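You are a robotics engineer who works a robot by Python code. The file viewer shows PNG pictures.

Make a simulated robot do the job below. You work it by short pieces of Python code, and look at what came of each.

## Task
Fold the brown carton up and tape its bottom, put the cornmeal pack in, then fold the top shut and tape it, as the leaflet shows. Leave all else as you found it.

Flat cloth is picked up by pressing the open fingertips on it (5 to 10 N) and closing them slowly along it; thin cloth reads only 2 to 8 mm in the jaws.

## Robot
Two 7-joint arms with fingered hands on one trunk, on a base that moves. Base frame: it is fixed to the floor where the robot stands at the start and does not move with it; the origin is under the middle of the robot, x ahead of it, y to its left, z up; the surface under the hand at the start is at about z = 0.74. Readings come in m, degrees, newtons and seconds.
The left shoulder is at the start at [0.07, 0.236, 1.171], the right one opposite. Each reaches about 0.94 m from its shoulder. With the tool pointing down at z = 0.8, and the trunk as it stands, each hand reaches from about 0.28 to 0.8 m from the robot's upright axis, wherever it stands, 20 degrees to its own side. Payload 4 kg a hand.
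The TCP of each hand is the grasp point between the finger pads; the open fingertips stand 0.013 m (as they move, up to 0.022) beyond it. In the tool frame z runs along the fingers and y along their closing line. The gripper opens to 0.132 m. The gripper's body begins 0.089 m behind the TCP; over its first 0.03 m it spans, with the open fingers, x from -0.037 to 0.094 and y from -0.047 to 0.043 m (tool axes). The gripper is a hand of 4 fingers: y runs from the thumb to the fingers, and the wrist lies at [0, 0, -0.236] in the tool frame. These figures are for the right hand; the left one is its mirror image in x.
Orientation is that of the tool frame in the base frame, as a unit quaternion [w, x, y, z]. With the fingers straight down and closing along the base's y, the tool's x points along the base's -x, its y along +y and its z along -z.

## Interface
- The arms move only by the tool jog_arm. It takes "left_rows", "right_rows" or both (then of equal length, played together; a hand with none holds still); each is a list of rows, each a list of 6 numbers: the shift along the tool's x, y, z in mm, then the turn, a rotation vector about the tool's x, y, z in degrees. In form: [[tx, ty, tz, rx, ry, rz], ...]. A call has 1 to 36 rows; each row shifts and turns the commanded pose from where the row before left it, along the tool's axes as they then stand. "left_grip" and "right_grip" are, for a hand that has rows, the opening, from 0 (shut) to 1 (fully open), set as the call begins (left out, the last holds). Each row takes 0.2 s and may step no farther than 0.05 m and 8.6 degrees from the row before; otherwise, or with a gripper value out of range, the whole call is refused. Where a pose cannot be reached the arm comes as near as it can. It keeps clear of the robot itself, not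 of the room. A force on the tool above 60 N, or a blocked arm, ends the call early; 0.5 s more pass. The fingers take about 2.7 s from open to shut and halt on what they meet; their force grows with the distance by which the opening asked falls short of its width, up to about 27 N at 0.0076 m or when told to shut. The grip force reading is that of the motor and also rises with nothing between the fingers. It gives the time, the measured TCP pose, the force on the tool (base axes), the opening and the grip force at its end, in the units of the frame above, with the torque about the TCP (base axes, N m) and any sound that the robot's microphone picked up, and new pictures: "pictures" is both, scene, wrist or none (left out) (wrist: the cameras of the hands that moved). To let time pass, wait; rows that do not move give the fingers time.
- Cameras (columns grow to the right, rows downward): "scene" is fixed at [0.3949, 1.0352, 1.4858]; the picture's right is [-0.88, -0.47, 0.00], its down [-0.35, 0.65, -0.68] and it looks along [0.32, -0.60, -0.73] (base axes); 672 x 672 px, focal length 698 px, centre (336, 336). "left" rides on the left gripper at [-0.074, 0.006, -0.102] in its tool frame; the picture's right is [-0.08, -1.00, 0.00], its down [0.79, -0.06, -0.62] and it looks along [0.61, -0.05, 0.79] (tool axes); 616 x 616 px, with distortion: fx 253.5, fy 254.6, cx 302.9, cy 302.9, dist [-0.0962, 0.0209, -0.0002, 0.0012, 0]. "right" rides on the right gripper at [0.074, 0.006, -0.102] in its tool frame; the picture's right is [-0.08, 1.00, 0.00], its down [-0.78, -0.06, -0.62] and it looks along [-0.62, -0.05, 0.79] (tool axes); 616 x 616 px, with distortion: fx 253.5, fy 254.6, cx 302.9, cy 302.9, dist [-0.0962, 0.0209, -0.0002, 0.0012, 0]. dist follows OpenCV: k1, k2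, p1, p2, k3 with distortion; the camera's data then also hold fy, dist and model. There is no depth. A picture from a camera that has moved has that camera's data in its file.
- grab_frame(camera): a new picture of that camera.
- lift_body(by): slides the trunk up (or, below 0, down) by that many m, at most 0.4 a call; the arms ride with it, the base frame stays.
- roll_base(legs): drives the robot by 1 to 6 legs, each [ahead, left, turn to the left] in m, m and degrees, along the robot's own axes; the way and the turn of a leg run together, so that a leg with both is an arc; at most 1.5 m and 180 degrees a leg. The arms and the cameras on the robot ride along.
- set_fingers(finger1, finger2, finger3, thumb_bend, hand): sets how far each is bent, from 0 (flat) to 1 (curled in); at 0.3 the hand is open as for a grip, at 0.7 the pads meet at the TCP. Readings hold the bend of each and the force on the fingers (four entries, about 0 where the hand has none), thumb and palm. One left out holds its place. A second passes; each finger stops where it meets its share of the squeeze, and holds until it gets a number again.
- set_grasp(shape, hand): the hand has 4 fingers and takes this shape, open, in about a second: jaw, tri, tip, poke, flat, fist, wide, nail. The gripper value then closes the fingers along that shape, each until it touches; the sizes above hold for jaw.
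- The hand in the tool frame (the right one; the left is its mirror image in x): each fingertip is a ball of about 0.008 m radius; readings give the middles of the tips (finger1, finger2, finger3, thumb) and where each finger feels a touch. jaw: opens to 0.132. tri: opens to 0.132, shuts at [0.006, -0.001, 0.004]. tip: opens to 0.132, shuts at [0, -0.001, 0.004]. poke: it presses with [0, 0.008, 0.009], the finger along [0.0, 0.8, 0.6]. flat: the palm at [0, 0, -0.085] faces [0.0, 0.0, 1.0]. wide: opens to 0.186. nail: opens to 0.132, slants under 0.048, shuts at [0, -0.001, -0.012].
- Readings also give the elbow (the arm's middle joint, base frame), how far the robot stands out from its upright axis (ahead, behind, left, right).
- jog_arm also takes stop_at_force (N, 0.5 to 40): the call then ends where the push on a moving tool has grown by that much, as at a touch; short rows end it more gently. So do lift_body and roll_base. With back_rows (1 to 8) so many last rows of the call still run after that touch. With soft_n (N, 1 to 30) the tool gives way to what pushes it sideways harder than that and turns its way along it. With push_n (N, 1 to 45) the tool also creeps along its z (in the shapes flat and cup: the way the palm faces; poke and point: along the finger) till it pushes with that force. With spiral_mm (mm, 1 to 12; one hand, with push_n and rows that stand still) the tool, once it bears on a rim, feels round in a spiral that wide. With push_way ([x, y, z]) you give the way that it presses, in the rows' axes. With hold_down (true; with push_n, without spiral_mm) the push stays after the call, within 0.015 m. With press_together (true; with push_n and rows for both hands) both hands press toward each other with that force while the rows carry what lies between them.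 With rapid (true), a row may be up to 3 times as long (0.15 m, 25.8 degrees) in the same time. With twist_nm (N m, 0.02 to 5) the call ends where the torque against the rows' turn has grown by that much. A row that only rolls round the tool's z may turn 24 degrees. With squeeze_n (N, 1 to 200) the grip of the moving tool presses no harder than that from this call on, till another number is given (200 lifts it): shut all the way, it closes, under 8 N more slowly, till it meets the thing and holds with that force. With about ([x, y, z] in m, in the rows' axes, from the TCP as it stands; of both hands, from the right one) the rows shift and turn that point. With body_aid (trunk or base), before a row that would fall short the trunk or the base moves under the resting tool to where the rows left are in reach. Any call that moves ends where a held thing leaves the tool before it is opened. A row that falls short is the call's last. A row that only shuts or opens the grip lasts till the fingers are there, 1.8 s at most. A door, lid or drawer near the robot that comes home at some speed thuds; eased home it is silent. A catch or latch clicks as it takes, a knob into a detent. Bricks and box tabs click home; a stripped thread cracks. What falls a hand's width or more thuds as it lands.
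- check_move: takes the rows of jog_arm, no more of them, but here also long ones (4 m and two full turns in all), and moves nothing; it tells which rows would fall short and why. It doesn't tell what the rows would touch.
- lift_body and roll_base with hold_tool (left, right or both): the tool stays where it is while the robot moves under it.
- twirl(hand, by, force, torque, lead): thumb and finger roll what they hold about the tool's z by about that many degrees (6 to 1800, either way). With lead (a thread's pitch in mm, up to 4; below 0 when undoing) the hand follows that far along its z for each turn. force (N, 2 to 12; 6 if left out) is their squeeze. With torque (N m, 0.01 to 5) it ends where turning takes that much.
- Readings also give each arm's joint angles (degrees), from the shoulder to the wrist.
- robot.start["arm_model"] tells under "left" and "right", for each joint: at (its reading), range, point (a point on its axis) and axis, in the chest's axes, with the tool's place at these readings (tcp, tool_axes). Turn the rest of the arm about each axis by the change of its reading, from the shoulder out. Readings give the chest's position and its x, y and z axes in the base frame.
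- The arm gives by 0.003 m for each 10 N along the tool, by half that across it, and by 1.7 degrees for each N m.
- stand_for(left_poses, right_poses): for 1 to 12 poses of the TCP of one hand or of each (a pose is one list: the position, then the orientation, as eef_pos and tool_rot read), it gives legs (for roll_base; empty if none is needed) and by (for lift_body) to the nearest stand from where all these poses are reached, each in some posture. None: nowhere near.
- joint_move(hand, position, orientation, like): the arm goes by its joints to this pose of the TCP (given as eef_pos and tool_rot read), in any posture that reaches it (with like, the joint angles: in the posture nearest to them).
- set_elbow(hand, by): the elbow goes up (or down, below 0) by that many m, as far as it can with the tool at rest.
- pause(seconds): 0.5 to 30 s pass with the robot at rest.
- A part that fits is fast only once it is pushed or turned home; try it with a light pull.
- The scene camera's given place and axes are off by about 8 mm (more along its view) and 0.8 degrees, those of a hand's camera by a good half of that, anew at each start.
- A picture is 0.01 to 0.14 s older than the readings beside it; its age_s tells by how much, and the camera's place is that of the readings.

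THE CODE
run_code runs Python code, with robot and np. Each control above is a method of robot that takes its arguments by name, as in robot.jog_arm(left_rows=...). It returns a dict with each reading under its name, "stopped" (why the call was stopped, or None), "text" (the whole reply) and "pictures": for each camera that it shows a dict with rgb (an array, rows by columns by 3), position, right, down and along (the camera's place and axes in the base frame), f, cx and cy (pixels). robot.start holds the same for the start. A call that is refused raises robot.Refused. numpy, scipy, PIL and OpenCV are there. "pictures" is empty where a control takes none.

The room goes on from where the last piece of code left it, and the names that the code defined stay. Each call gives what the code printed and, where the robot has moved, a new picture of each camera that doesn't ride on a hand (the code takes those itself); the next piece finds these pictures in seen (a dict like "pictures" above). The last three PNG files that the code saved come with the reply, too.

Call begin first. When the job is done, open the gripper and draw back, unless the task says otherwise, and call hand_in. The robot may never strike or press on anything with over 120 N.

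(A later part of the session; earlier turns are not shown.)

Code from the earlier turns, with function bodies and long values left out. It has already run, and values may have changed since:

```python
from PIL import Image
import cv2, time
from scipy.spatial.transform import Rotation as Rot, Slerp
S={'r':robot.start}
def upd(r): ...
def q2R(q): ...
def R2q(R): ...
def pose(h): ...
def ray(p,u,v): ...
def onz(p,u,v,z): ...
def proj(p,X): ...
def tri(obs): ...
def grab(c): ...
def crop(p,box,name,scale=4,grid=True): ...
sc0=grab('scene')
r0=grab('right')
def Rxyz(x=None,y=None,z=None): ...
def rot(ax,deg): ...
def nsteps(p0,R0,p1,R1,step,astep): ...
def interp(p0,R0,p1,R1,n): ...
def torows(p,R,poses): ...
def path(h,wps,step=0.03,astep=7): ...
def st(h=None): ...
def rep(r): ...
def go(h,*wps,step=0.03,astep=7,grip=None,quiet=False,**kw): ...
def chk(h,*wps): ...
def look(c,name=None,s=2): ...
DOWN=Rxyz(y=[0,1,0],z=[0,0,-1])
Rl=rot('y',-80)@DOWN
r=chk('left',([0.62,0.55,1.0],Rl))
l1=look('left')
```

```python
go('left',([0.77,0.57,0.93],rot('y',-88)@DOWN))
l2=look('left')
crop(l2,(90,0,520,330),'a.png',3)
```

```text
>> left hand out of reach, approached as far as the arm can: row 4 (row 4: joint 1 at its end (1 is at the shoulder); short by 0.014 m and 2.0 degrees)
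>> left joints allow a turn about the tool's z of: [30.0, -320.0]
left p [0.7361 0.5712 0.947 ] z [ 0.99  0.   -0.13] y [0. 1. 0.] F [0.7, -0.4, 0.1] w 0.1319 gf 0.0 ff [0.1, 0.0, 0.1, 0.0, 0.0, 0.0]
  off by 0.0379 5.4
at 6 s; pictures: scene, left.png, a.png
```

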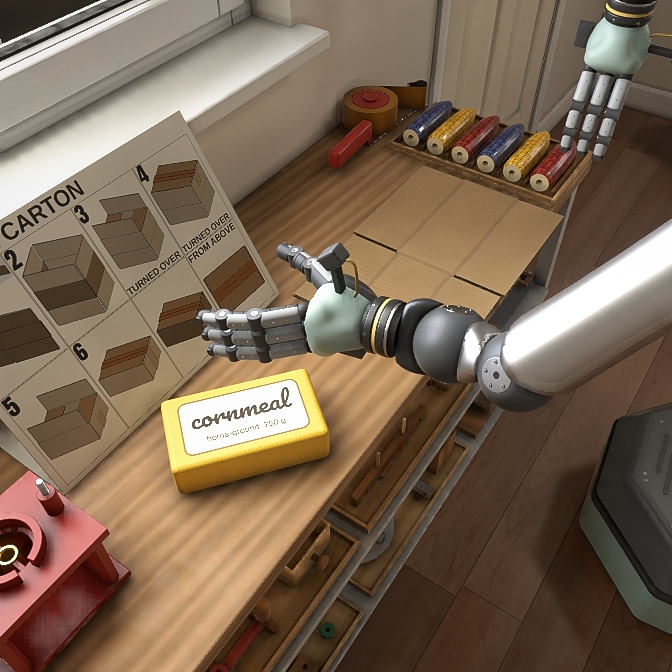

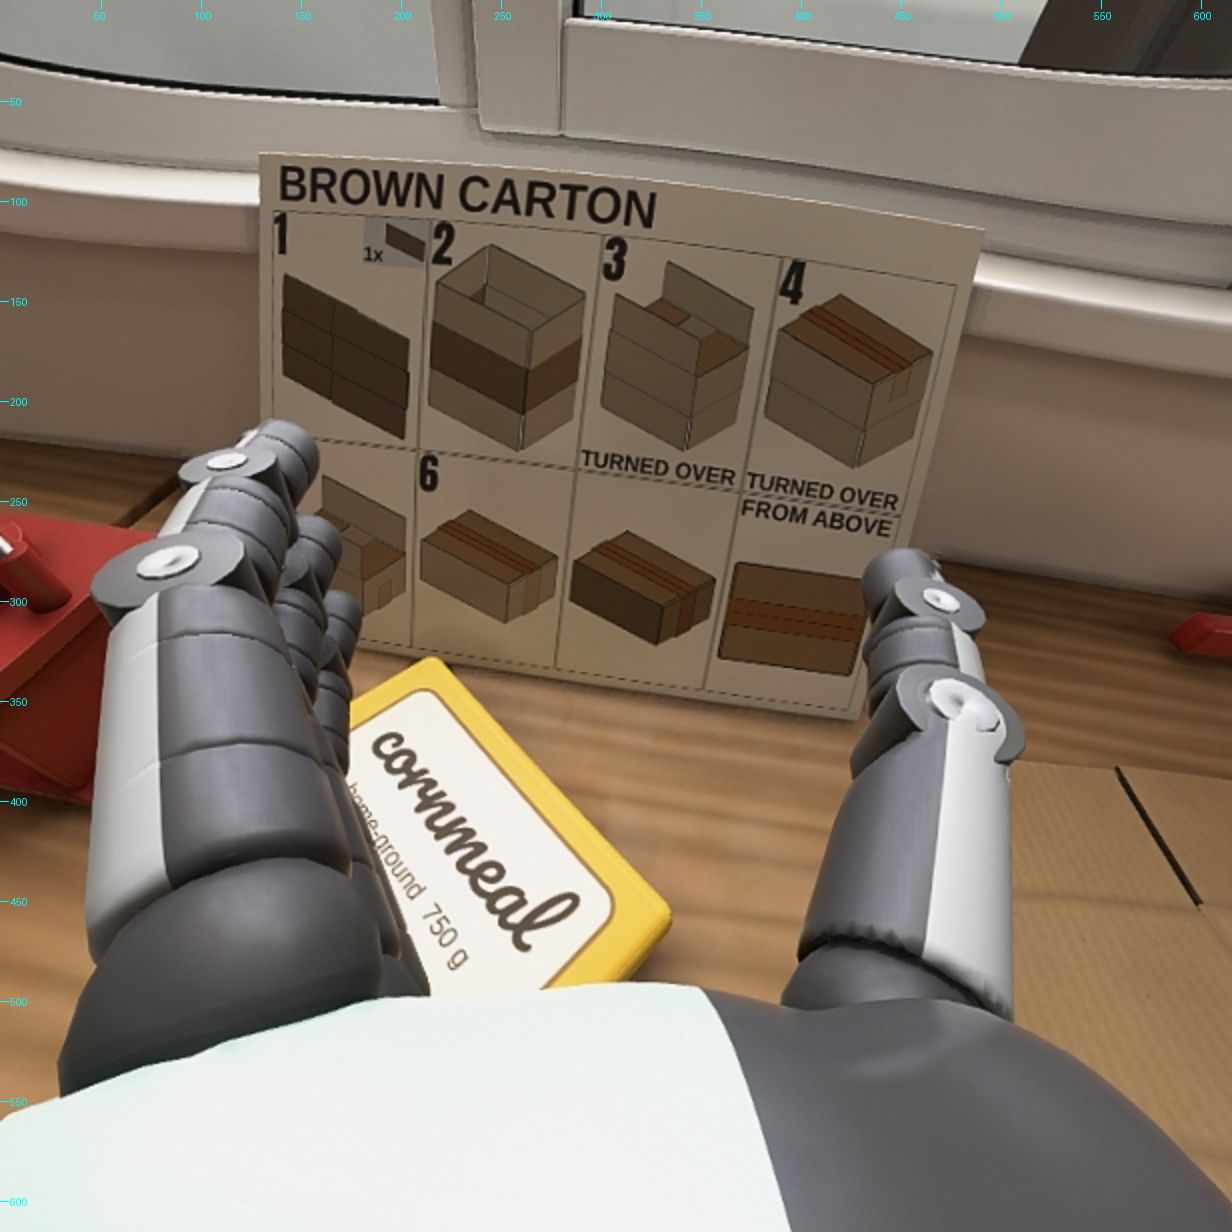

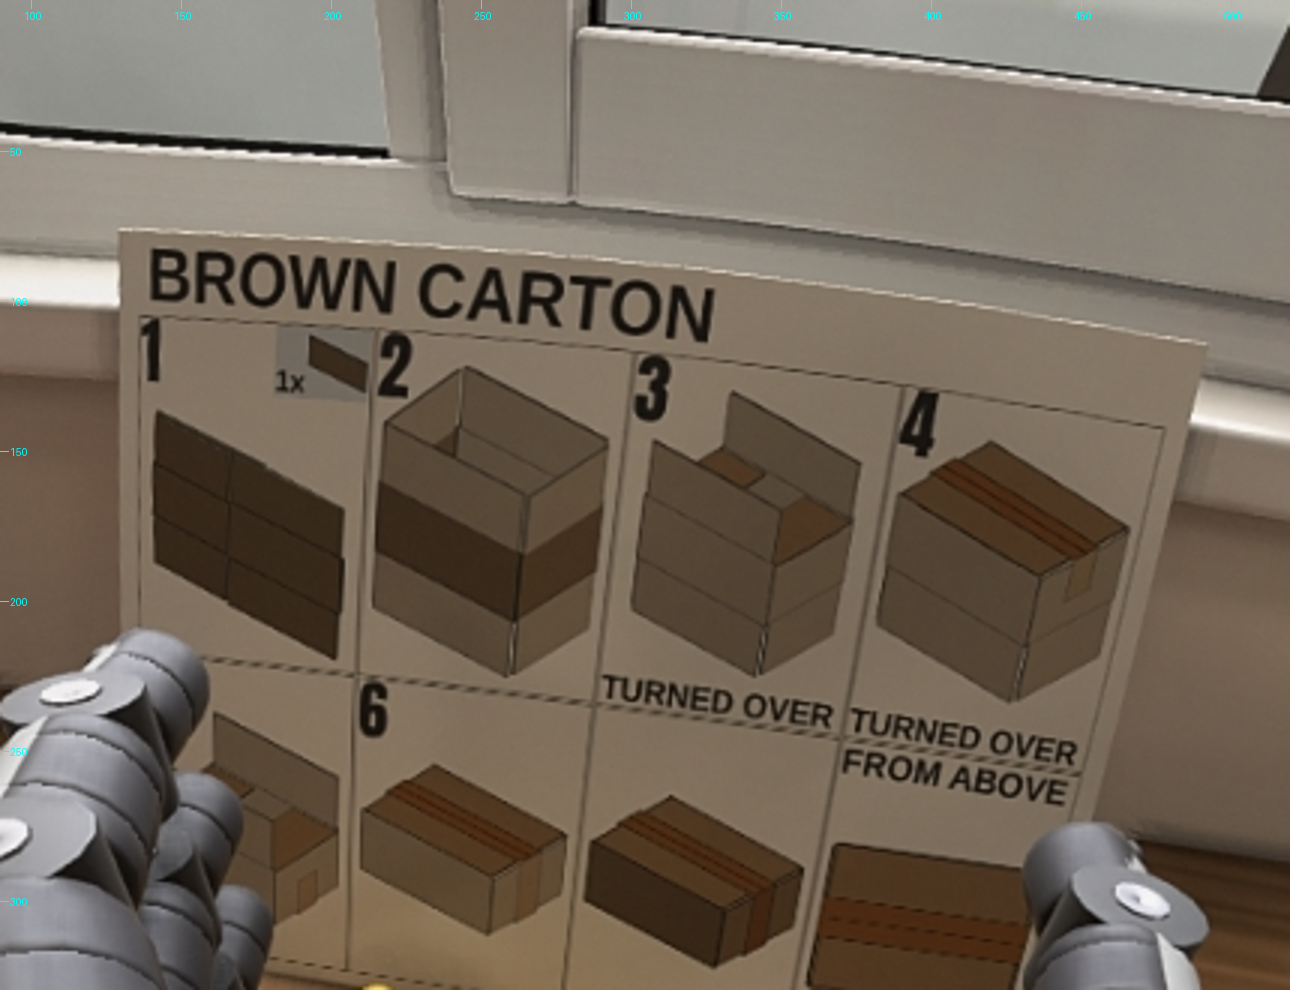

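```python
from scipy.optimize import least_squares
AM=robot.start['arm_model']
def chest():
    r=S['r']; return np.array(r['chest position']),np.array(r['chest axes']).T
def fk_c(h,q):
    m=AM[h]; R=np.eye(3); t=np.zeros(3); pts=[];axs=[]
    for i in range(7):
        a=np.array(m['axis'][i]);a=a/np.linalg.norm(a); c=np.array(m['point'][i])
        pts.append(R@c+t); axs.append(R@a)
        Ri=Rot.from_rotvec(a*np.radians(q[i]-m['at'][i])).as_matrix()
        t=R@(c-Ri@c)+t; R=R@Ri
    return R@np.array(m['tcp'])+t,R@np.array(m['tool_axes']).T,np.array(pts),np.array(axs)
def fk(h,q,ch=None):
    c,C=ch or chest(); p,R,pts,ax=fk_c(h,q)
    return c+C@p,C@R,c+pts@C.T
for h in ['left','right']:
    p,R,pts=fk(h,S['r'][h+'_joint angles']); print(p,pose(h)[0]); print(R-pose(h)[1]); print(pts)
    print(fk_c(h,[0]*7))
def ik1(h,p,R,q0,ch=None,wreg=0.0,qreg=None):
    c,C=ch or chest(); pc=C.T@(np.array(p)-c); Rc=C.T@R
    rg=np.array(AM[h]['range']); q=np.clip(np.array(q0,float),rg[:,0]+1,rg[:,1]-1)
    for it in range(80):
        pp,RR,pts,ax=fk_c(h,q)
        e=np.r_[pc-pp,0.25*Rot.from_matrix(Rc@RR.T).as_rotvec()]
        if np.linalg.norm(e)<2e-4: break
        J=np.vstack([np.cross(ax,pp-pts).T,0.25*ax.T])
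        for k in range(2):
            dq=J.T@np.linalg.solve(J@J.T+1e-3*np.eye(6),e)
            bad=((q<=rg[:,0]+1.01)&(dq<0))|((q>=rg[:,1]-1.01)&(dq>0))
            if not bad.any(): break
            J[:,bad]=0
        dq=np.degrees(dq); dq*=min(1,20/np.abs(dq).max()) if np.abs(dq).max()>0 else 1
        q=np.clip(q+dq,rg[:,0]+1,rg[:,1]-1)
    return q,np.linalg.norm(e)
def iks(h,p,R,n=30,ch=None,show=5):
    rg=np.array(AM[h]['range']); out=[]; rs=np.random.RandomState(0)
    for i in range(n):
        q,e=ik1(h,p,R,rs.uniform(rg[:,0]*0.7,rg[:,1]*0.7),ch)
        if e<1e-3:
            mg=np.minimum(q-rg[:,0],rg[:,1]-q).min()
            out.append((mg,q,fk(h,q,ch)[2][3]))
    out.sort(key=lambda a:-a[0])
    for mg,q,el in out[:show]: print(round(mg),q.round(0),'elbow',el.round(2))
    return out
print(S['r']['left_joint angles'],S['r']['left_elbow'])
o=iks('left',*pose('left'),show=12)
```

```text
[0.7335 0.5692 0.9503] [0.7361 0.5712 0.947 ]
[[ 0.0006 -0.0025  0.0001]
 [ 0.0003  0.      0.0025]
 [-0.0001  0.0007  0.0006]]
[[0.0715 0.1622 1.1703]
 [0.0715 0.2355 1.1703]
 [0.1271 0.32   1.1953]
 [0.2696 0.5172 1.225 ]
 [0.4287 0.5931 1.005 ]
 [0.499  0.5686 0.9805]
 [0.5536 0.5688 0.9734]]
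(array([ 0.0693,  0.235 , -0.9413]), array([[-0.    ,  1.    ,  0.0027],
       [ 1.    ,  0.    ,  0.0018],
       [ 0.0018,  0.0027, -1.    ]]), array([[ 0.0668,  0.1601,  0.0008],
       [ 0.0668,  0.2334,  0.0009],
       [ 0.067 ,  0.2336, -0.1033],
       [ 0.0992,  0.234 , -0.3463],
       [ 0.0685,  0.2345, -0.6265],
       [ 0.0688,  0.2347, -0.7049],
       [ 0.0689,  0.2347, -0.7599]]), array([[ 0.    , -1.    , -0.0018],
       [ 1.    ,  0.    ,  0.0027],
       [-0.0027, -0.0018,  1.    ],
       [-0.    , -1.    , -0.0018],
       [ 1.    , -0.0001,  0.0027],
       [-0.0001, -1.    , -0.0018],
       [-0.0027, -0.0018,  1.    ]]))
[0.4818 0.0366 0.9509] [0.4841 0.0385 0.9495]
[[-0.     -0.0006  0.0039]
 [-0.0005  0.      0.0029]
 [-0.0039  0.0029 -0.    ]]
[[ 0.0715 -0.1623  1.1704]
 [ 0.0715 -0.2355  1.1704]
 [ 0.1629 -0.2426  1.22  ]
 [ 0.3826 -0.2295  1.3279]
 [ 0.446   0.0359  1.2574]
 [ 0.4813  0.0368  1.1872]
 [ 0.4814  0.0367  1.1322]]
(array([ 0.0693, -0.236 , -0.9422]), array([[ 0.    ,  1.    ,  0.0027],
       [ 1.    ,  0.0001,  0.0018],
       [ 0.0018,  0.0027, -1.    ]]), array([[ 0.0668, -0.1644,  0.0002],
       [ 0.0667, -0.2376,  0.0001],
       [ 0.067 , -0.2375, -0.1041],
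       [ 0.0991, -0.2371, -0.3472],
       [ 0.0685, -0.2366, -0.6274],
       [ 0.0687, -0.2364, -0.7059],
       [ 0.0688, -0.2363, -0.7609]]), array([[ 0.    , -1.    , -0.0018],
       [-1.    ,  0.    , -0.0027],
       [ 0.0028,  0.0018, -1.    ],
       [ 0.    , -1.    , -0.0019],
       [-1.    , -0.    , -0.0027],
       [-0.    , -1.    , -0.0018],
       [ 0.0027,  0.0018, -1.    ]]))
[-65.7, 125.8, 0.0, 77.0, 47.9, -21.7, -148.2] [0.269, 0.5165, 1.2237]
45 [ 20.  31.  27.  77. -39. -13. 116.] elbow [0.19 0.43 0.91]
45 [ 20.  31.  27.  77. -39. -13. 115.] elbow [0.2  0.43 0.91]
40 [ 23.  26.  34.  76. -44. -17. 109.] elbow [0.21 0.4  0.9 ]
34 [ 27.  20.  42.  75. -50. -23. 101.] elbow [0.24 0.38 0.9 ]
31 [ 31.  16.  49.  75. -53. -28.  95.] elbow [0.26 0.36 0.9 ]
31 [ 31.  16.  49.  74. -53. -28.  95.] elbow [0.26 0.35 0.9 ]
30 [ 33.  15.  52.  74. -54. -30.  92.] elbow [0.27 0.35 0.9 ]
29 [ 93.   7. 118.  76.  45. -72. -73.] elbow [0.41 0.31 1.17]
28 [ 35.  13.  55.  74. -56. -33.  90.] elbow [0.28 0.34 0.91]
28 [ 93.   8. 119.  76.  47. -72. -75.] elbow [0.41 0.31 1.18]
27 [ 36.  12.  58.  73. -57. -35.  87.] elbow [0.28 0.33 0.91]
27 [ 91.   4. 116.  78.  37. -75. -62.] elbow [0.42 0.29 1.16]
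at 6 s; pictures: none, as the robot has not moved
```

```python
def jm(h,p,R,like=None,k=0):
    if like is None:
        o=iks(h,p,R,show=0); like=o[k][1]
    r=upd(robot.joint_move(hand=h,position=[float(a) for a in p],orientation=[float(a) for a in R2q(R)],like=[float(a) for a in like])); rep(r); st(h); print(r[h+'_joint angles'],r[h+'_elbow']); return r
go('left',([0.55,0.55,1.02],rot('y',-70)@DOWN))
Rf=rot('y',-90)@DOWN
o=iks('left',[0.5,0.4,0.95],Rf)
o=iks('left',[0.45,0.3,0.78],rot('y',-105)@DOWN)
```

```text
>> left joints allow a turn about the tool's z of: [20.0, -340.0]
left p [0.5504 0.5506 1.0206] z [ 0.94  0.01 -0.34] y [-0.01  1.   -0.  ] F [-0.3, 0.6, 0.0] w 0.1319 gf 0.0 ff [0.0, 0.1, 0.1, 0.0, 0.0, 0.0]
13 [ -9.  89. -54. 131.  69. -17. 141.] elbow [0.08 0.58 1.14]
13 [-23.  89. -40. 131.  69. -17. 141.] elbow [0.08 0.58 1.14]
13 [-24.  89. -39. 131.  69. -17. 141.] elbow [0.08 0.58 1.14]
12 [-10. -10.  53. 132. -57. -15. 114.] elbow [0.03 0.2  0.83]
12 [-10. -10.  53. 132. -56. -15. 114.] elbow [0.03 0.2  0.83]
37 [-29.  31. -26. 102.  47.  29. 119.] elbow [-0.05  0.4   0.89]
32 [-34.  22. -13. 103.  30.  33. 112.] elbow [-0.08  0.36  0.88]
31 [-35.  16.  -7. 104.  20.  34. 107.] elbow [-0.09  0.33  0.88]
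31 [-35.  16.  -7. 104.  20.  34. 107.] elbow [-0.09  0.33  0.88]
24 [-23.  38. -39. 100.  60.  25. 125.] elbow [-0.02  0.43  0.9 ]
at 8 s; pictures: scene
```

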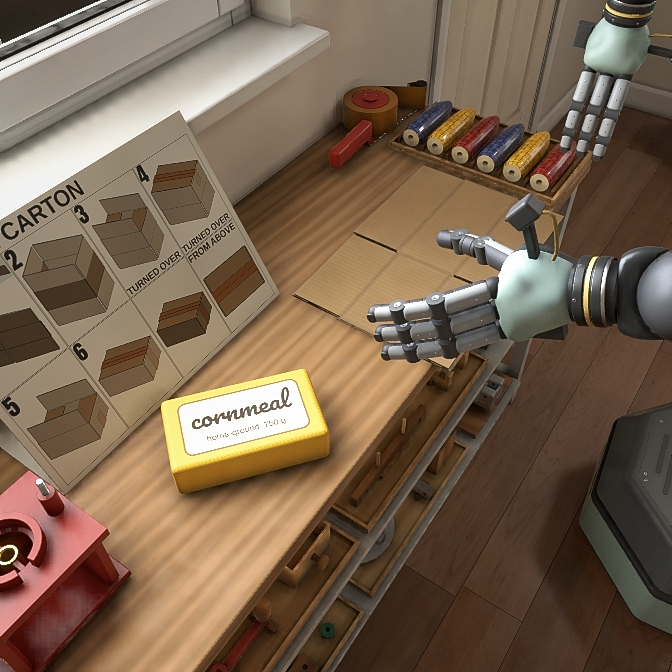

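```python
o=iks('left',[0.45,0.42,0.88],Rf)
jm('left',[0.45,0.42,0.88],Rf,like=[-30,20,0,115,10,10,110])
```

```text
18 [-28.  -4.  46. 126. -41.   2. 111.] elbow [-0.07  0.23  0.86]
18 [-35.   3.  38. 126. -28.   4. 114.] elbow [-0.11  0.28  0.88]
18 [-38.   8.  34. 126. -22.   5. 116.] elbow [-0.12  0.3   0.89]
17 [-46.  20.  25. 127.  -4.   6. 121.] elbow [-0.14  0.37  0.93]
17 [-48.  26.  21. 127.   4.   6. 123.] elbow [-0.14  0.4   0.95]
left p [0.4494 0.4194 0.8821] z [ 1. -0.  0.] y [0. 1. 0.] F [0.3, 0.2, 0.5] w 0.132 gf 0.1 ff [0.1, 0.1, 0.0, 0.0, 0.1, 0.1]
[-49.7, 28.2, 20.0, 127.1, 6.8, 5.6, 123.9] [-0.1406, 0.4072, 0.9528]
at 14 s; pictures: scene
```

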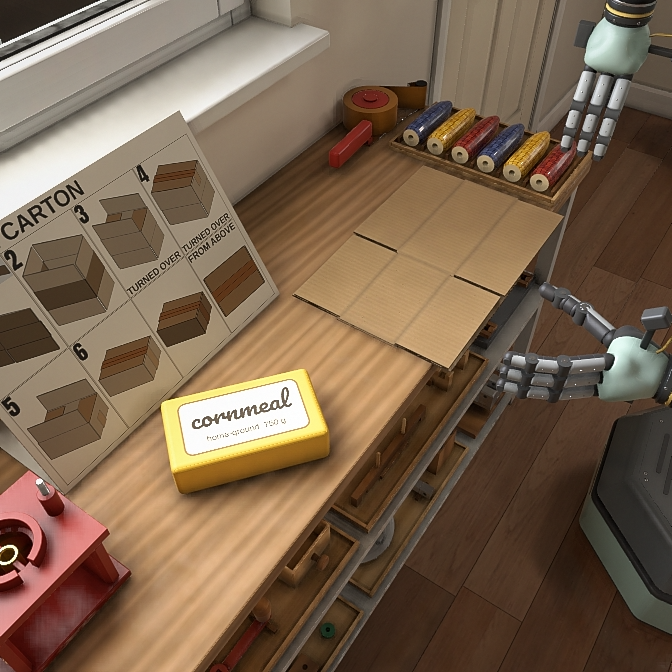

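```python
go('left',([0.46,0.27,0.80],Rf),([0.47,0.25,0.70],rot('y',-100)@DOWN))
l3=look('left')
print(l3['position'])
crop(l3,(0,60,616,300),'a.png',3)
```

```text
>> left joints allow a turn about the tool's z of: [300.0, -90.0]
left p [0.4712 0.2503 0.6978] z [0.98 0.   0.17] y [-0.  1. -0.] F [-0.3, 0.1, 0.0] w 0.132 gf 0.0 ff [0.0, 0.0, 0.0, 0.0, 0.1, 0.1]
[0.3587 0.2549 0.754 ]
at 18 s; pictures: scene, left.png, a.png
```

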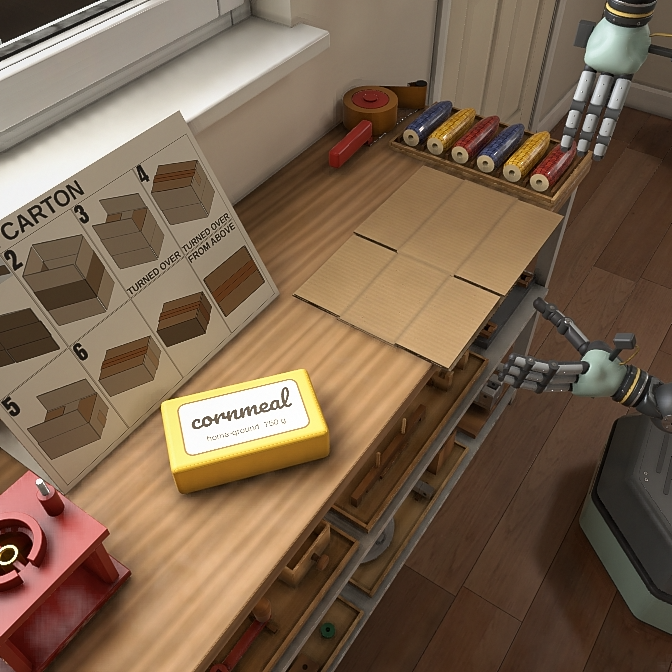

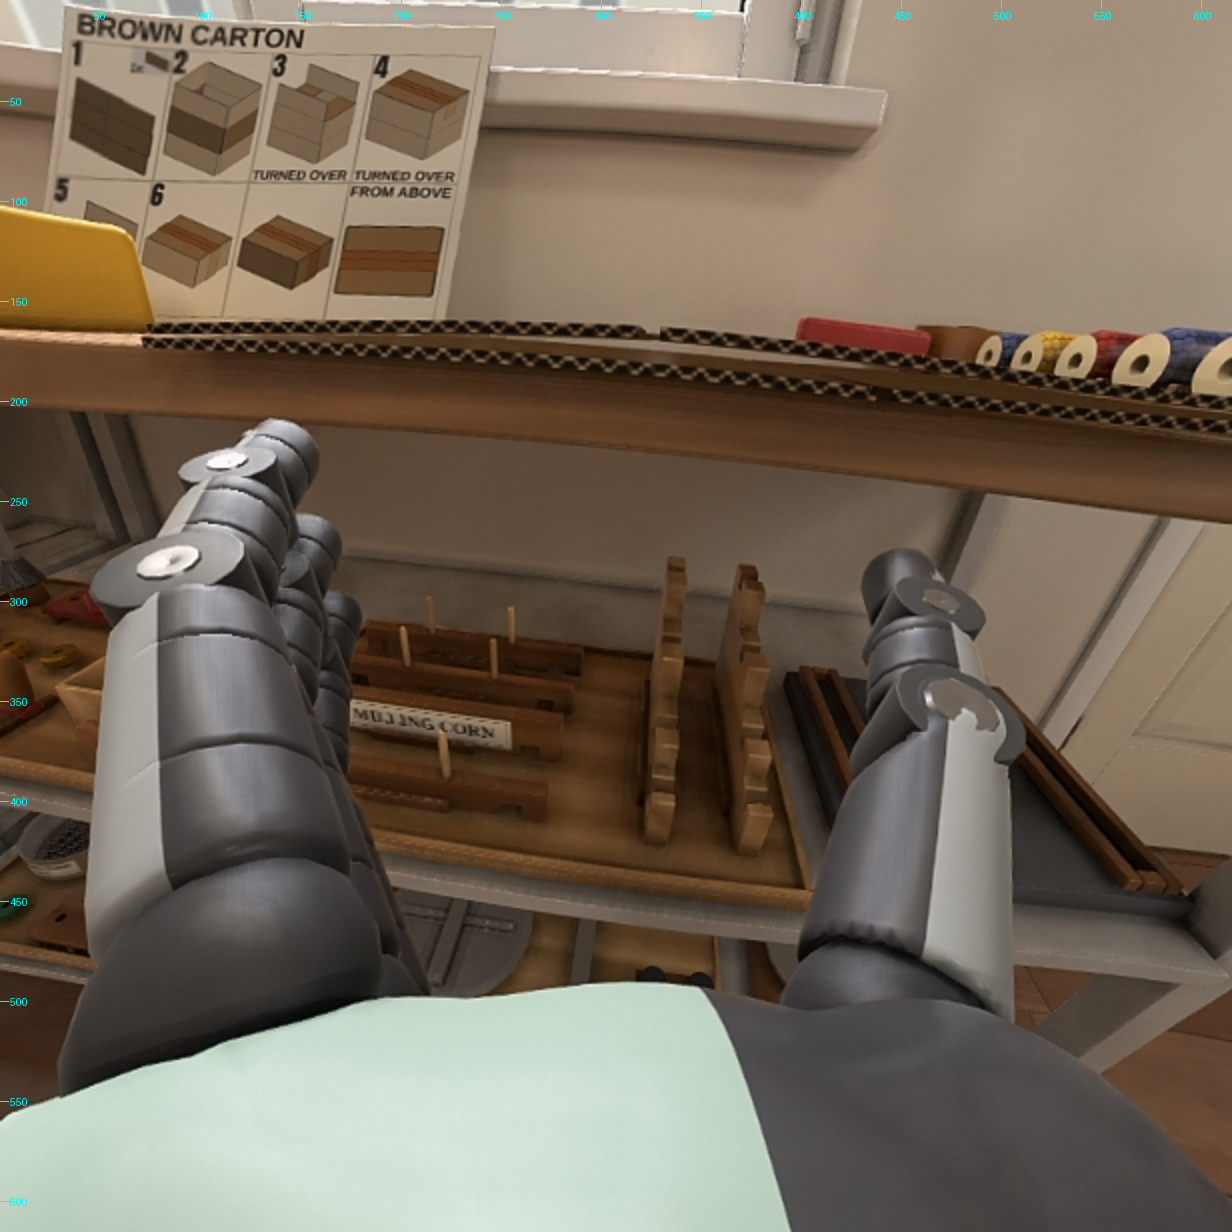

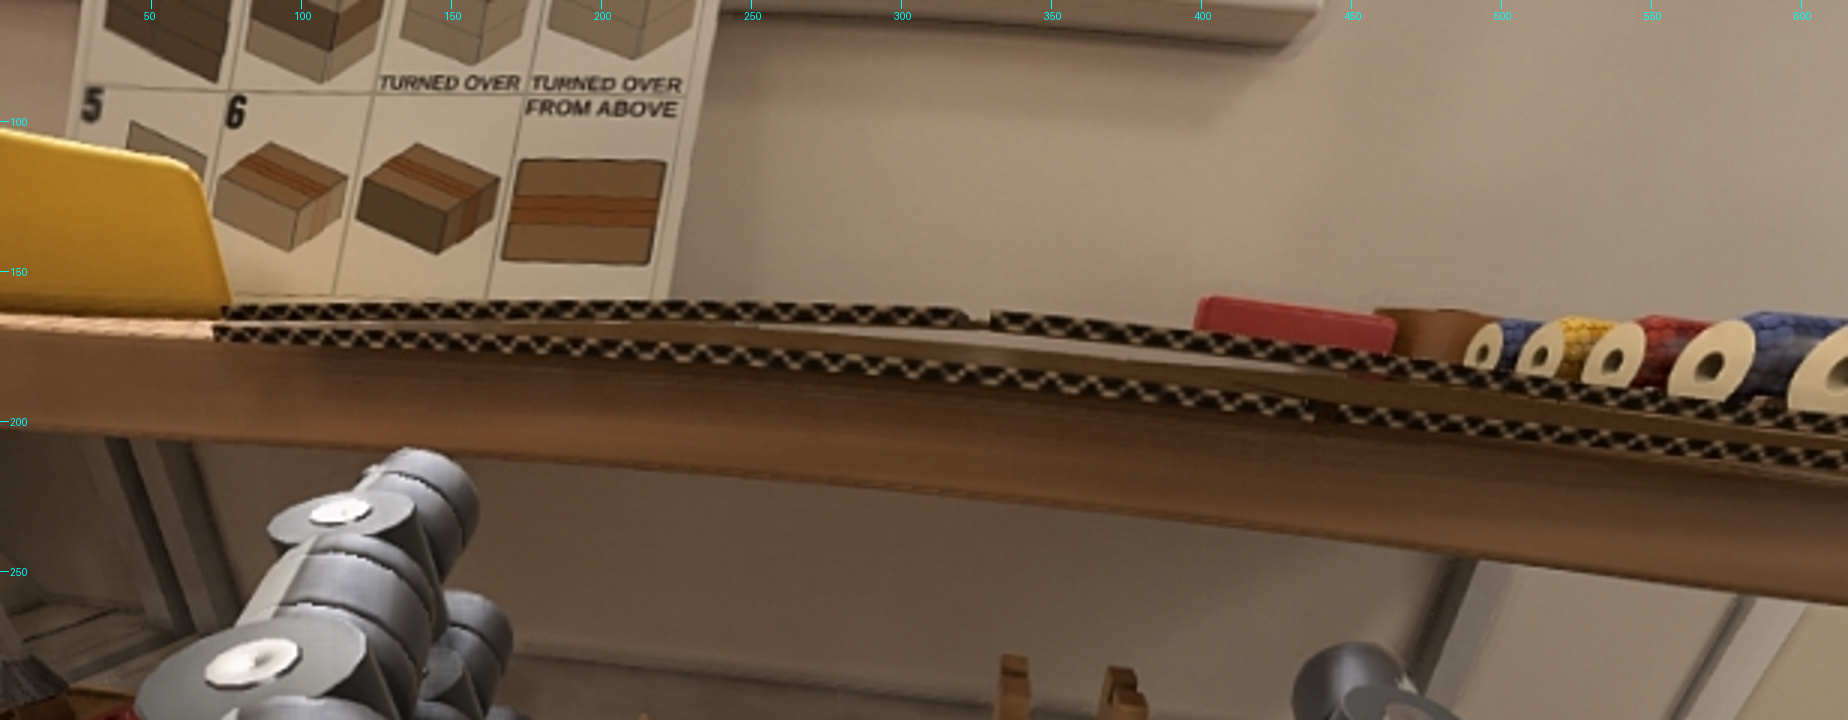

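```python
print('front left top',tri([(sc0,449,367),(l3,74,163)]))
print('top slot',tri([(sc0,501,295.5),(l3,326,165)]))
print('slot back', tri([(sc0,354,232),(l1,512,313),(l2,559,383)]))
print('slot back inner', tri([(sc0,396,251),(l1,527,360),(l2,599,452)]))
print('slot front inner', tri([(sc0,454,275),(l1,550,435)]))
print('corner A', tri([(sc0,293,294),(l1,416,302)]))
print('corner C', tri([(sc0,563,216),(r0,279,198)]))
print('corner D', tri([(sc0,423,165),(r0,282,358)]))
print('corner B', tri([(sc0,449,367),(r0,595,220)]))
for n,(u,v) in dict(floorwall=(672,122),floorwall2=(625,108),legfoot=(513,405)).items(): print(n,onz(sc0,u,v,0))
for n,(u,v) in dict(e1=(432,364),e2=(195,670),back=(240,202),back2=(340,126)).items(): print(n,onz(sc0,u,v,0.74))
for n,(u,v) in dict(e1=(120,209),e2=(270,211),w1=(330,416),w2=(440,416)).items(): print(n,onz(r0,u,v,0.74))
for n,(u,v) in dict(d1=(40,257),d2=(120,257)).items(): print(n,onz(r0,u,v,0))
print('pack',tri([(sc0,161,402),(l1,236,263)]),tri([(sc0,304,368),(l1,330,353)]),tri([(sc0,327,432),(l1,266,419)]))
print('leaflet',tri([(sc0,279,294),(l1,409,291),(l2,427,359)]),tri([(sc0,67,493),(l1,166,256)]),tri([(sc0,180,111),(l1,480,71),(l2,492,114),(l3,247,14)]))
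print('sill',tri([(sc0,329,31),(l3,443,45)]))
```

```text
front left top (array([0.5507, 0.4142, 0.7532]), [0.0022, 0.0022])
top slot (array([0.5355, 0.241 , 0.7564]), [0.0028, 0.0028])
slot back (array([0.7796, 0.2454, 0.788 ]), [0.0053, 0.0039, 0.0015])
slot back inner (array([0.7018, 0.2607, 0.7917]), [0.0035, 0.0044, 0.001])
slot front inner (array([0.6076, 0.26  , 0.782 ]), [0.0024, 0.0024])
corner A (array([0.8392, 0.3512, 0.7114]), [0.0005, 0.0005])
corner C (array([0.4987, 0.0091, 0.7542]), [0.0085, 0.0085])
corner D (array([ 0.7772, -0.0253,  0.7488]), [0.0046, 0.0046])
corner B (array([0.5454, 0.4135, 0.7526]), [0.0068, 0.0068])
floorwall [ 0.4038 -1.8805  0.    ]
floorwall2 [ 0.5975 -1.9037  0.    ]
legfoot [ 0.5137 -0.1858  0.    ]
e1 [0.5782 0.4066 0.74  ]
e2 [0.6307 0.8966 0.74  ]
back [1.027  0.2164 0.74  ]
back2 [ 0.9904 -0.0942  0.74  ]
e1 [ 0.4852 -0.1951  0.74  ]
e2 [ 0.5082 -0.0046  0.74  ]
w1 [1.0086 0.0631 0.74  ]
w2 [1.0451 0.3447 0.74  ]
d1 [ 0.8358 -1.3179  0.    ]
d2 [ 0.8811 -0.8816  0.    ]
pack (array([0.839 , 0.6677, 0.7901]), [0.0014, 0.0014]) (array([0.7099, 0.5291, 0.7824]), [0.0039, 0.0039]) (array([0.6305, 0.6047, 0.7858]), [0.0066, 0.0066])
leaflet (array([0.8588, 0.3613, 0.7128]), [0.001, 0.0022, 0.0025]) (array([0.8825, 0.8065, 0.7458]), [0.0004, 0.0004]) (array([0.9779, 0.3741, 1.0128]), [0.0082, 0.0031, 0.0038, 0.002])
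sill (array([0.949 , 0.0156, 0.9876]), [0.0062, 0.0062])
at 18 s; pictures: none, as the robot has not moved
```

```python
go('left',([0.45,0.30,0.80],Rf),([0.47,0.36,0.98],rot('y',-60)@DOWN))
Rr=Rxyz(x=[0,0,1],z=[1,0,0])   # right hand, camera on top
Rr60=rot('y',30)@Rr
o=iks('right',[0.47,-0.25,0.98],Rr60)
print(S['r']['left_joint angles'])
```

```text
>> left hand out of reach, approached as far as the arm can: row 8 (row 8: joint 4 at its end (1 is at the shoulder); short by 0.005 m and 1.0 degrees)
>> left joints allow a turn about the tool's z of: [290.0, -50.0]
left p [0.4618 0.3325 0.8984] z [ 0.96 -0.01 -0.28] y [ 0.01  1.   -0.  ] F [0.0, 0.0, 0.4] w 0.132 gf 0.1 ff [0.0, 0.0, 0.1, 0.0, 0.1, 0.1]
  off by 0.0865 13.7
[-45.3, 31.9, 14.3, 144.0, 1.9, -29.4, 123.7]
at 20 s; pictures: scene
```

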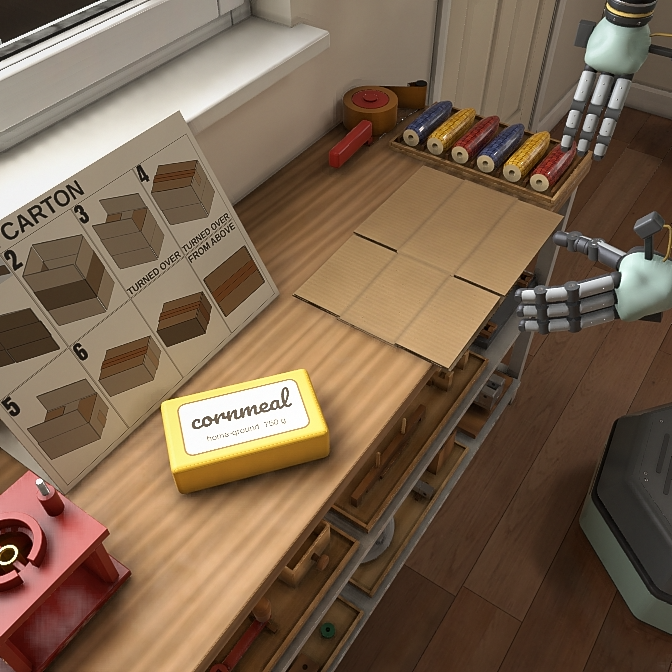

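```python
r=upd(robot.lift_body(by=0.15)); rep(r); st()
o=iks('right',[0.52,-0.25,1.0],Rr60)
```

```text
left p [0.4618 0.3349 1.0478] z [ 0.96 -0.01 -0.28] y [ 0.01  1.   -0.  ] F [-0.3, -0.3, 1.1] w 0.132 gf 0.1 ff [0.1, 0.0, 0.0, 0.0, 0.0, 0.0]
right p [0.4839 0.0386 1.0981] z [-0. -0. -1.] y [-0.  1. -0.] F [0.4, -0.7, 0.4] w 0.132 gf 0.1 ff [0.1, 0.0, 0.0, 0.0, 0.1, 0.1]
7 [  9.  64. -53. 137.  34. -59. 134.] elbow [ 0.12 -0.54  1.15]
7 [ -1.  58. -41. 137.  30. -59. 130.] elbow [ 0.09 -0.52  1.12]
7 [ -4.  56. -37. 137.  28. -58. 128.] elbow [ 0.08 -0.51  1.11]
7 [-18. -13.  12. 137. -17. -57.  89.] elbow [-0.01 -0.17  0.99]
7 [-18. -13.  12. 137. -17. -57.  89.] elbow [-0.01 -0.17  0.99]
at 22 s; pictures: scene
```

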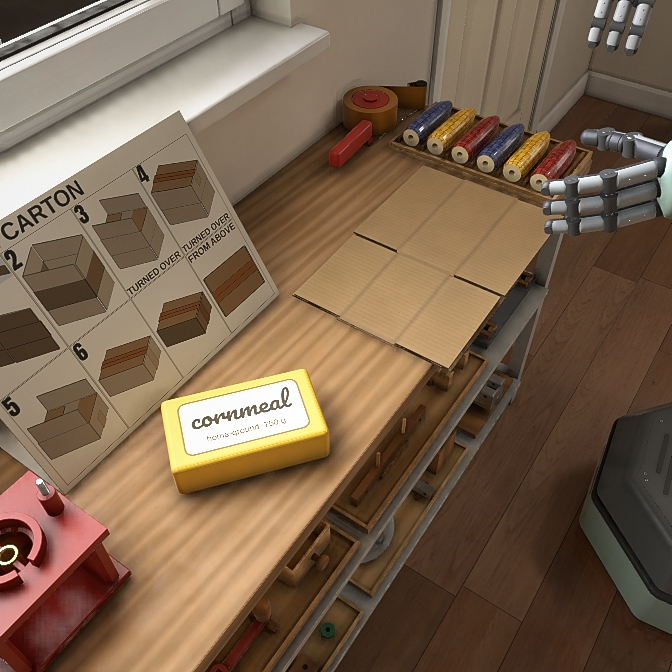

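```python
jm('right',[0.54,-0.25,1.0],Rr60,like=[0,30,-15,125,15,-55,110])
r=upd(robot.roll_base(legs=[[0.0,0.26,0],[0.12,0,-6]])); rep(r); st(); print(r['robot x, y, heading'],r['stands out'])
```

```text
right p [ 0.54   -0.2499  1.0002] z [ 0.87  0.   -0.5 ] y [ 0. -1.  0.] F [0.5, 1.0, -0.7] w 0.132 gf 0.1 ff [0.1, 0.1, 0.0, 0.0, 0.0, 0.0]
[-12.6, 36.1, -15.3, 134.2, 8.9, -58.0, 121.1] [0.0342, -0.4348, 1.0355]
left p [0.6121 0.5358 1.05  ] z [ 0.95 -0.11 -0.28] y [ 0.11  0.99 -0.  ] F [0.1, 0.8, 1.0] w 0.132 gf 0.1 ff [0.0, 0.0, 0.0, 0.0, 0.0, 0.0]
right p [ 0.6301 -0.0529  1.001 ] z [ 0.86 -0.09 -0.5 ] y [-0.11 -0.99 -0.  ] F [1.1, 0.2, -0.3] w 0.132 gf 0.1 ff [0.0, 0.0, 0.0, 0.0, 0.0, 0.0]
[0.1207, 0.2538, -6.0] [0.568, 0.288, 0.507, 0.512]
at 32 s; pictures: scene
```

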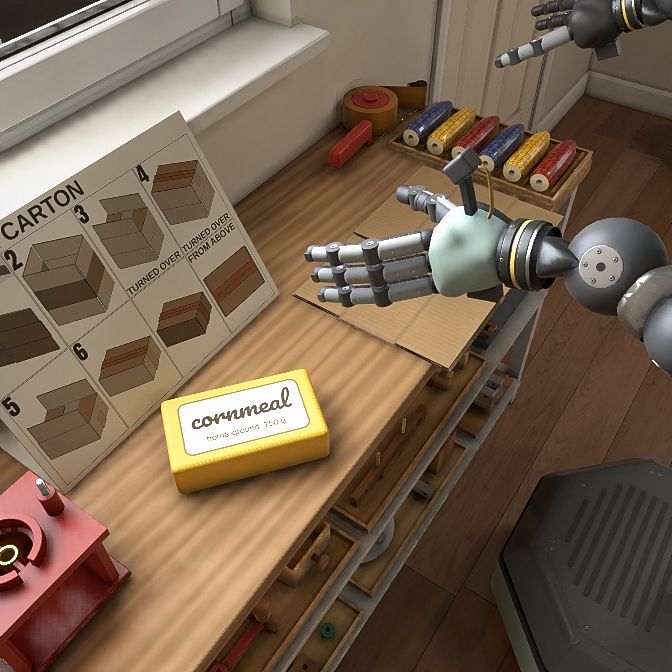

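```python
HD=-6.0
def RR(pitch,yaw=0,roll=0):  # right hand: camera on top, pitched down, yaw to the left from the bench normal
    return rot('z',HD+yaw)@rot('y',pitch)@rot('x',roll)@Rxyz(x=[0,0,1],z=[1,0,0])
def RL(pitch,yaw=0,roll=0):
    return rot('z',HD+yaw)@rot('y',pitch)@rot('x',roll)@Rxyz(x=[0,0,-1],z=[1,0,0])
CAL=[]
def cap(c,name=None):
    p=grab(c); p['cam']=c; p['tp'],p['tR']=pose(c); CAL.append(p)
    if name: crop(p,(0,0,616,616),name,2)
    return p
go('right',([0.80,-0.10,0.93],RR(20)))
g1=cap('right','a.png')
go('right',([0.84,-0.12,0.90],RR(35)))
g2=cap('right','b.png')
```

```text
>> right joints allow a turn about the tool's z of: [90.0, -360.0]
right p [ 0.8002 -0.0998  0.9288] z [ 0.93 -0.1  -0.35] y [-0.1  -0.99  0.  ] F [-0.1, -0.4, -0.1] w 0.132 gf 0.1 ff [0.0, 0.0, 0.0, 0.1, 0.0, 0.0]
>> right joints allow a turn about the tool's z of: [100.0, -360.0]
right p [ 0.8406 -0.12    0.8996] z [ 0.82 -0.09 -0.57] y [-0.1  -0.99 -0.  ] F [-0.1, -0.1, 0.0] w 0.132 gf 0.0 ff [0.0, 0.1, 0.0, 0.0, 0.0, 0.0]
at 35 s; pictures: scene, a.png, b.png
```

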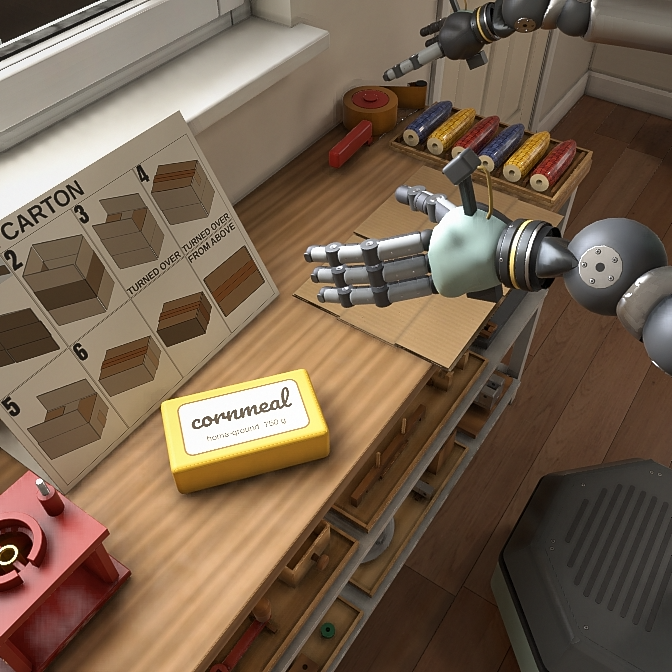

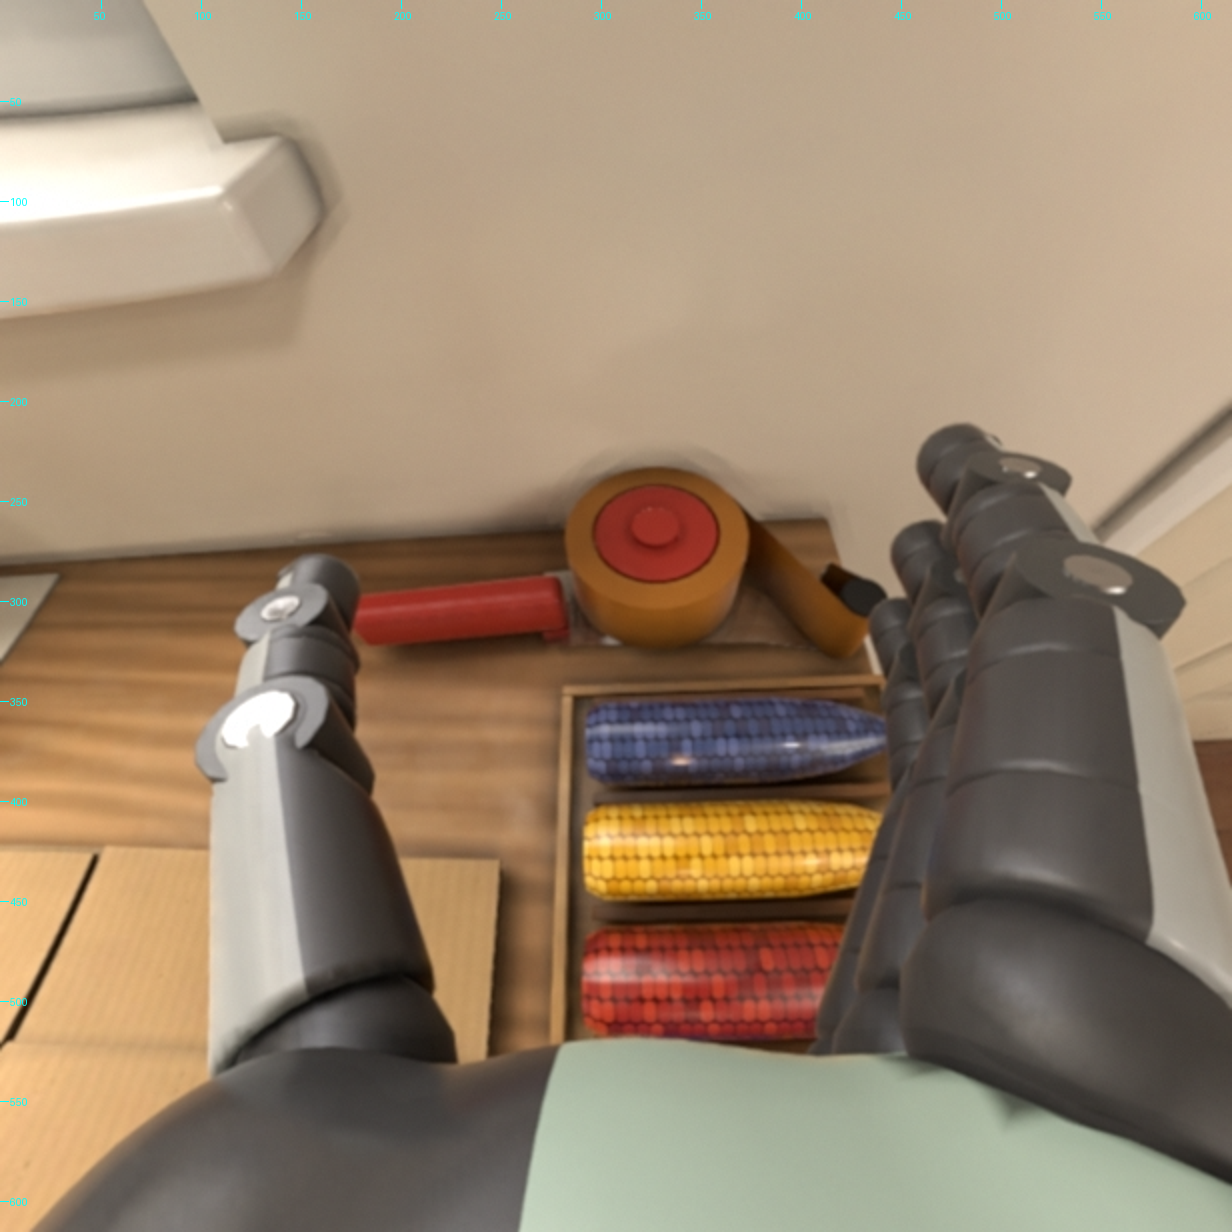

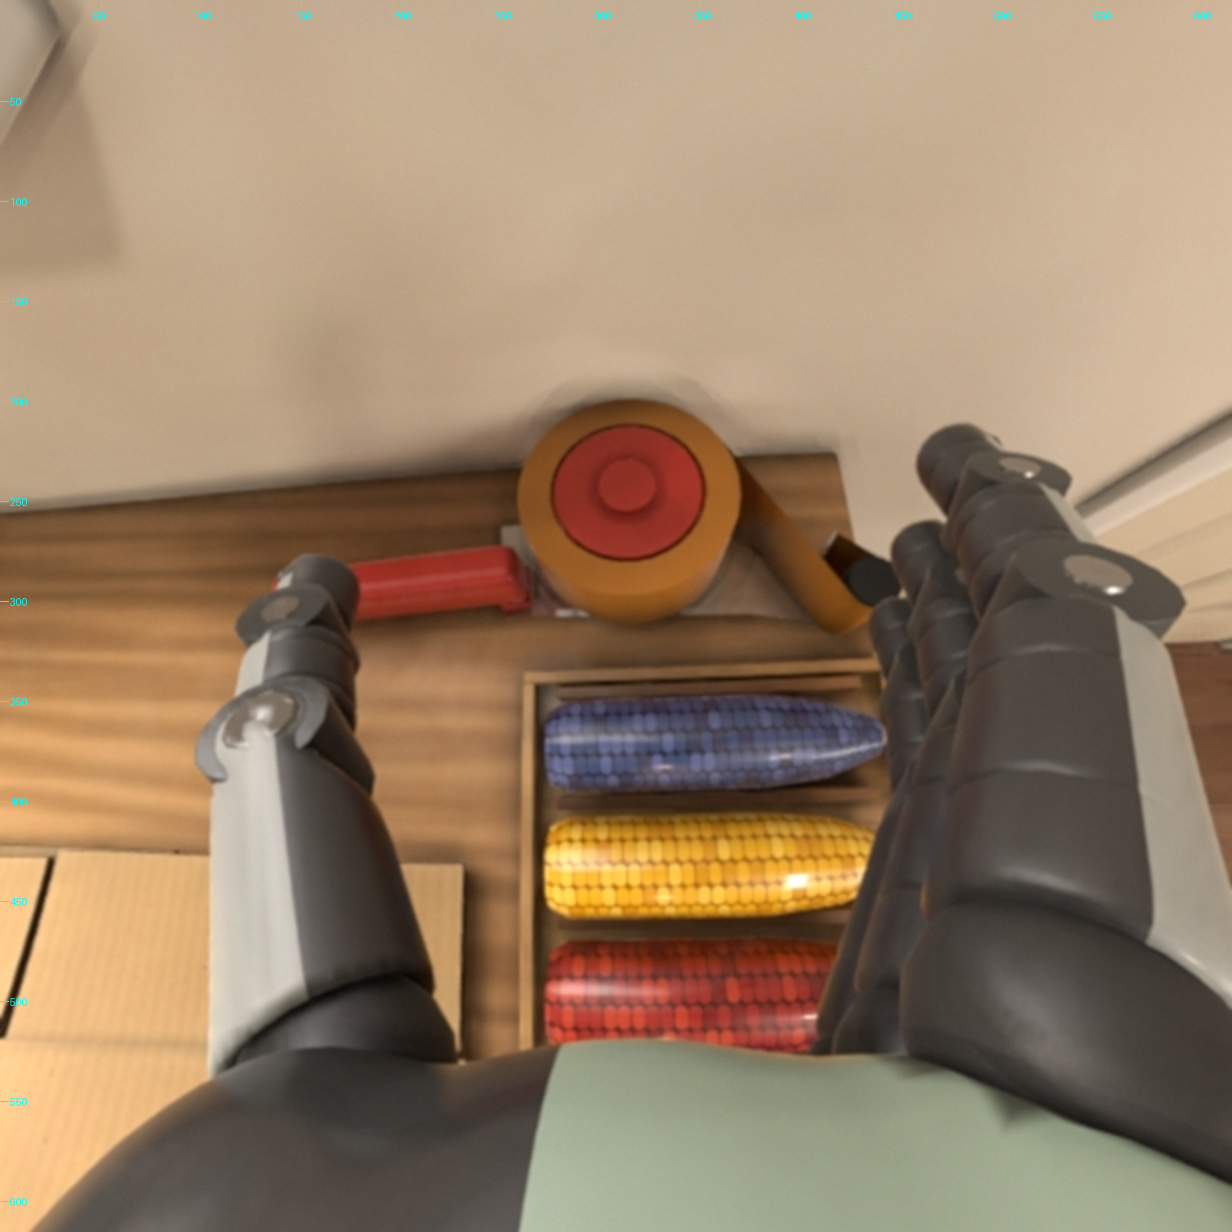

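```python
go('right',([0.87,-0.21,0.875],RR(45)))
g3=cap('right','a.png')
crop(g3,(130,120,440,330),'b.png',4)
```

```text
>> right joints allow a turn about the tool's z of: [240.0, -360.0]
right p [ 0.8691 -0.2096  0.876 ] z [ 0.7  -0.07 -0.71] y [-0.1  -0.99 -0.  ] F [-0.6, -0.1, 0.8] w 0.132 gf 0.0 ff [0.0, 0.1, 0.1, 0.0, 0.1, 0.0]
at 36 s; pictures: scene, a.png, b.png
```

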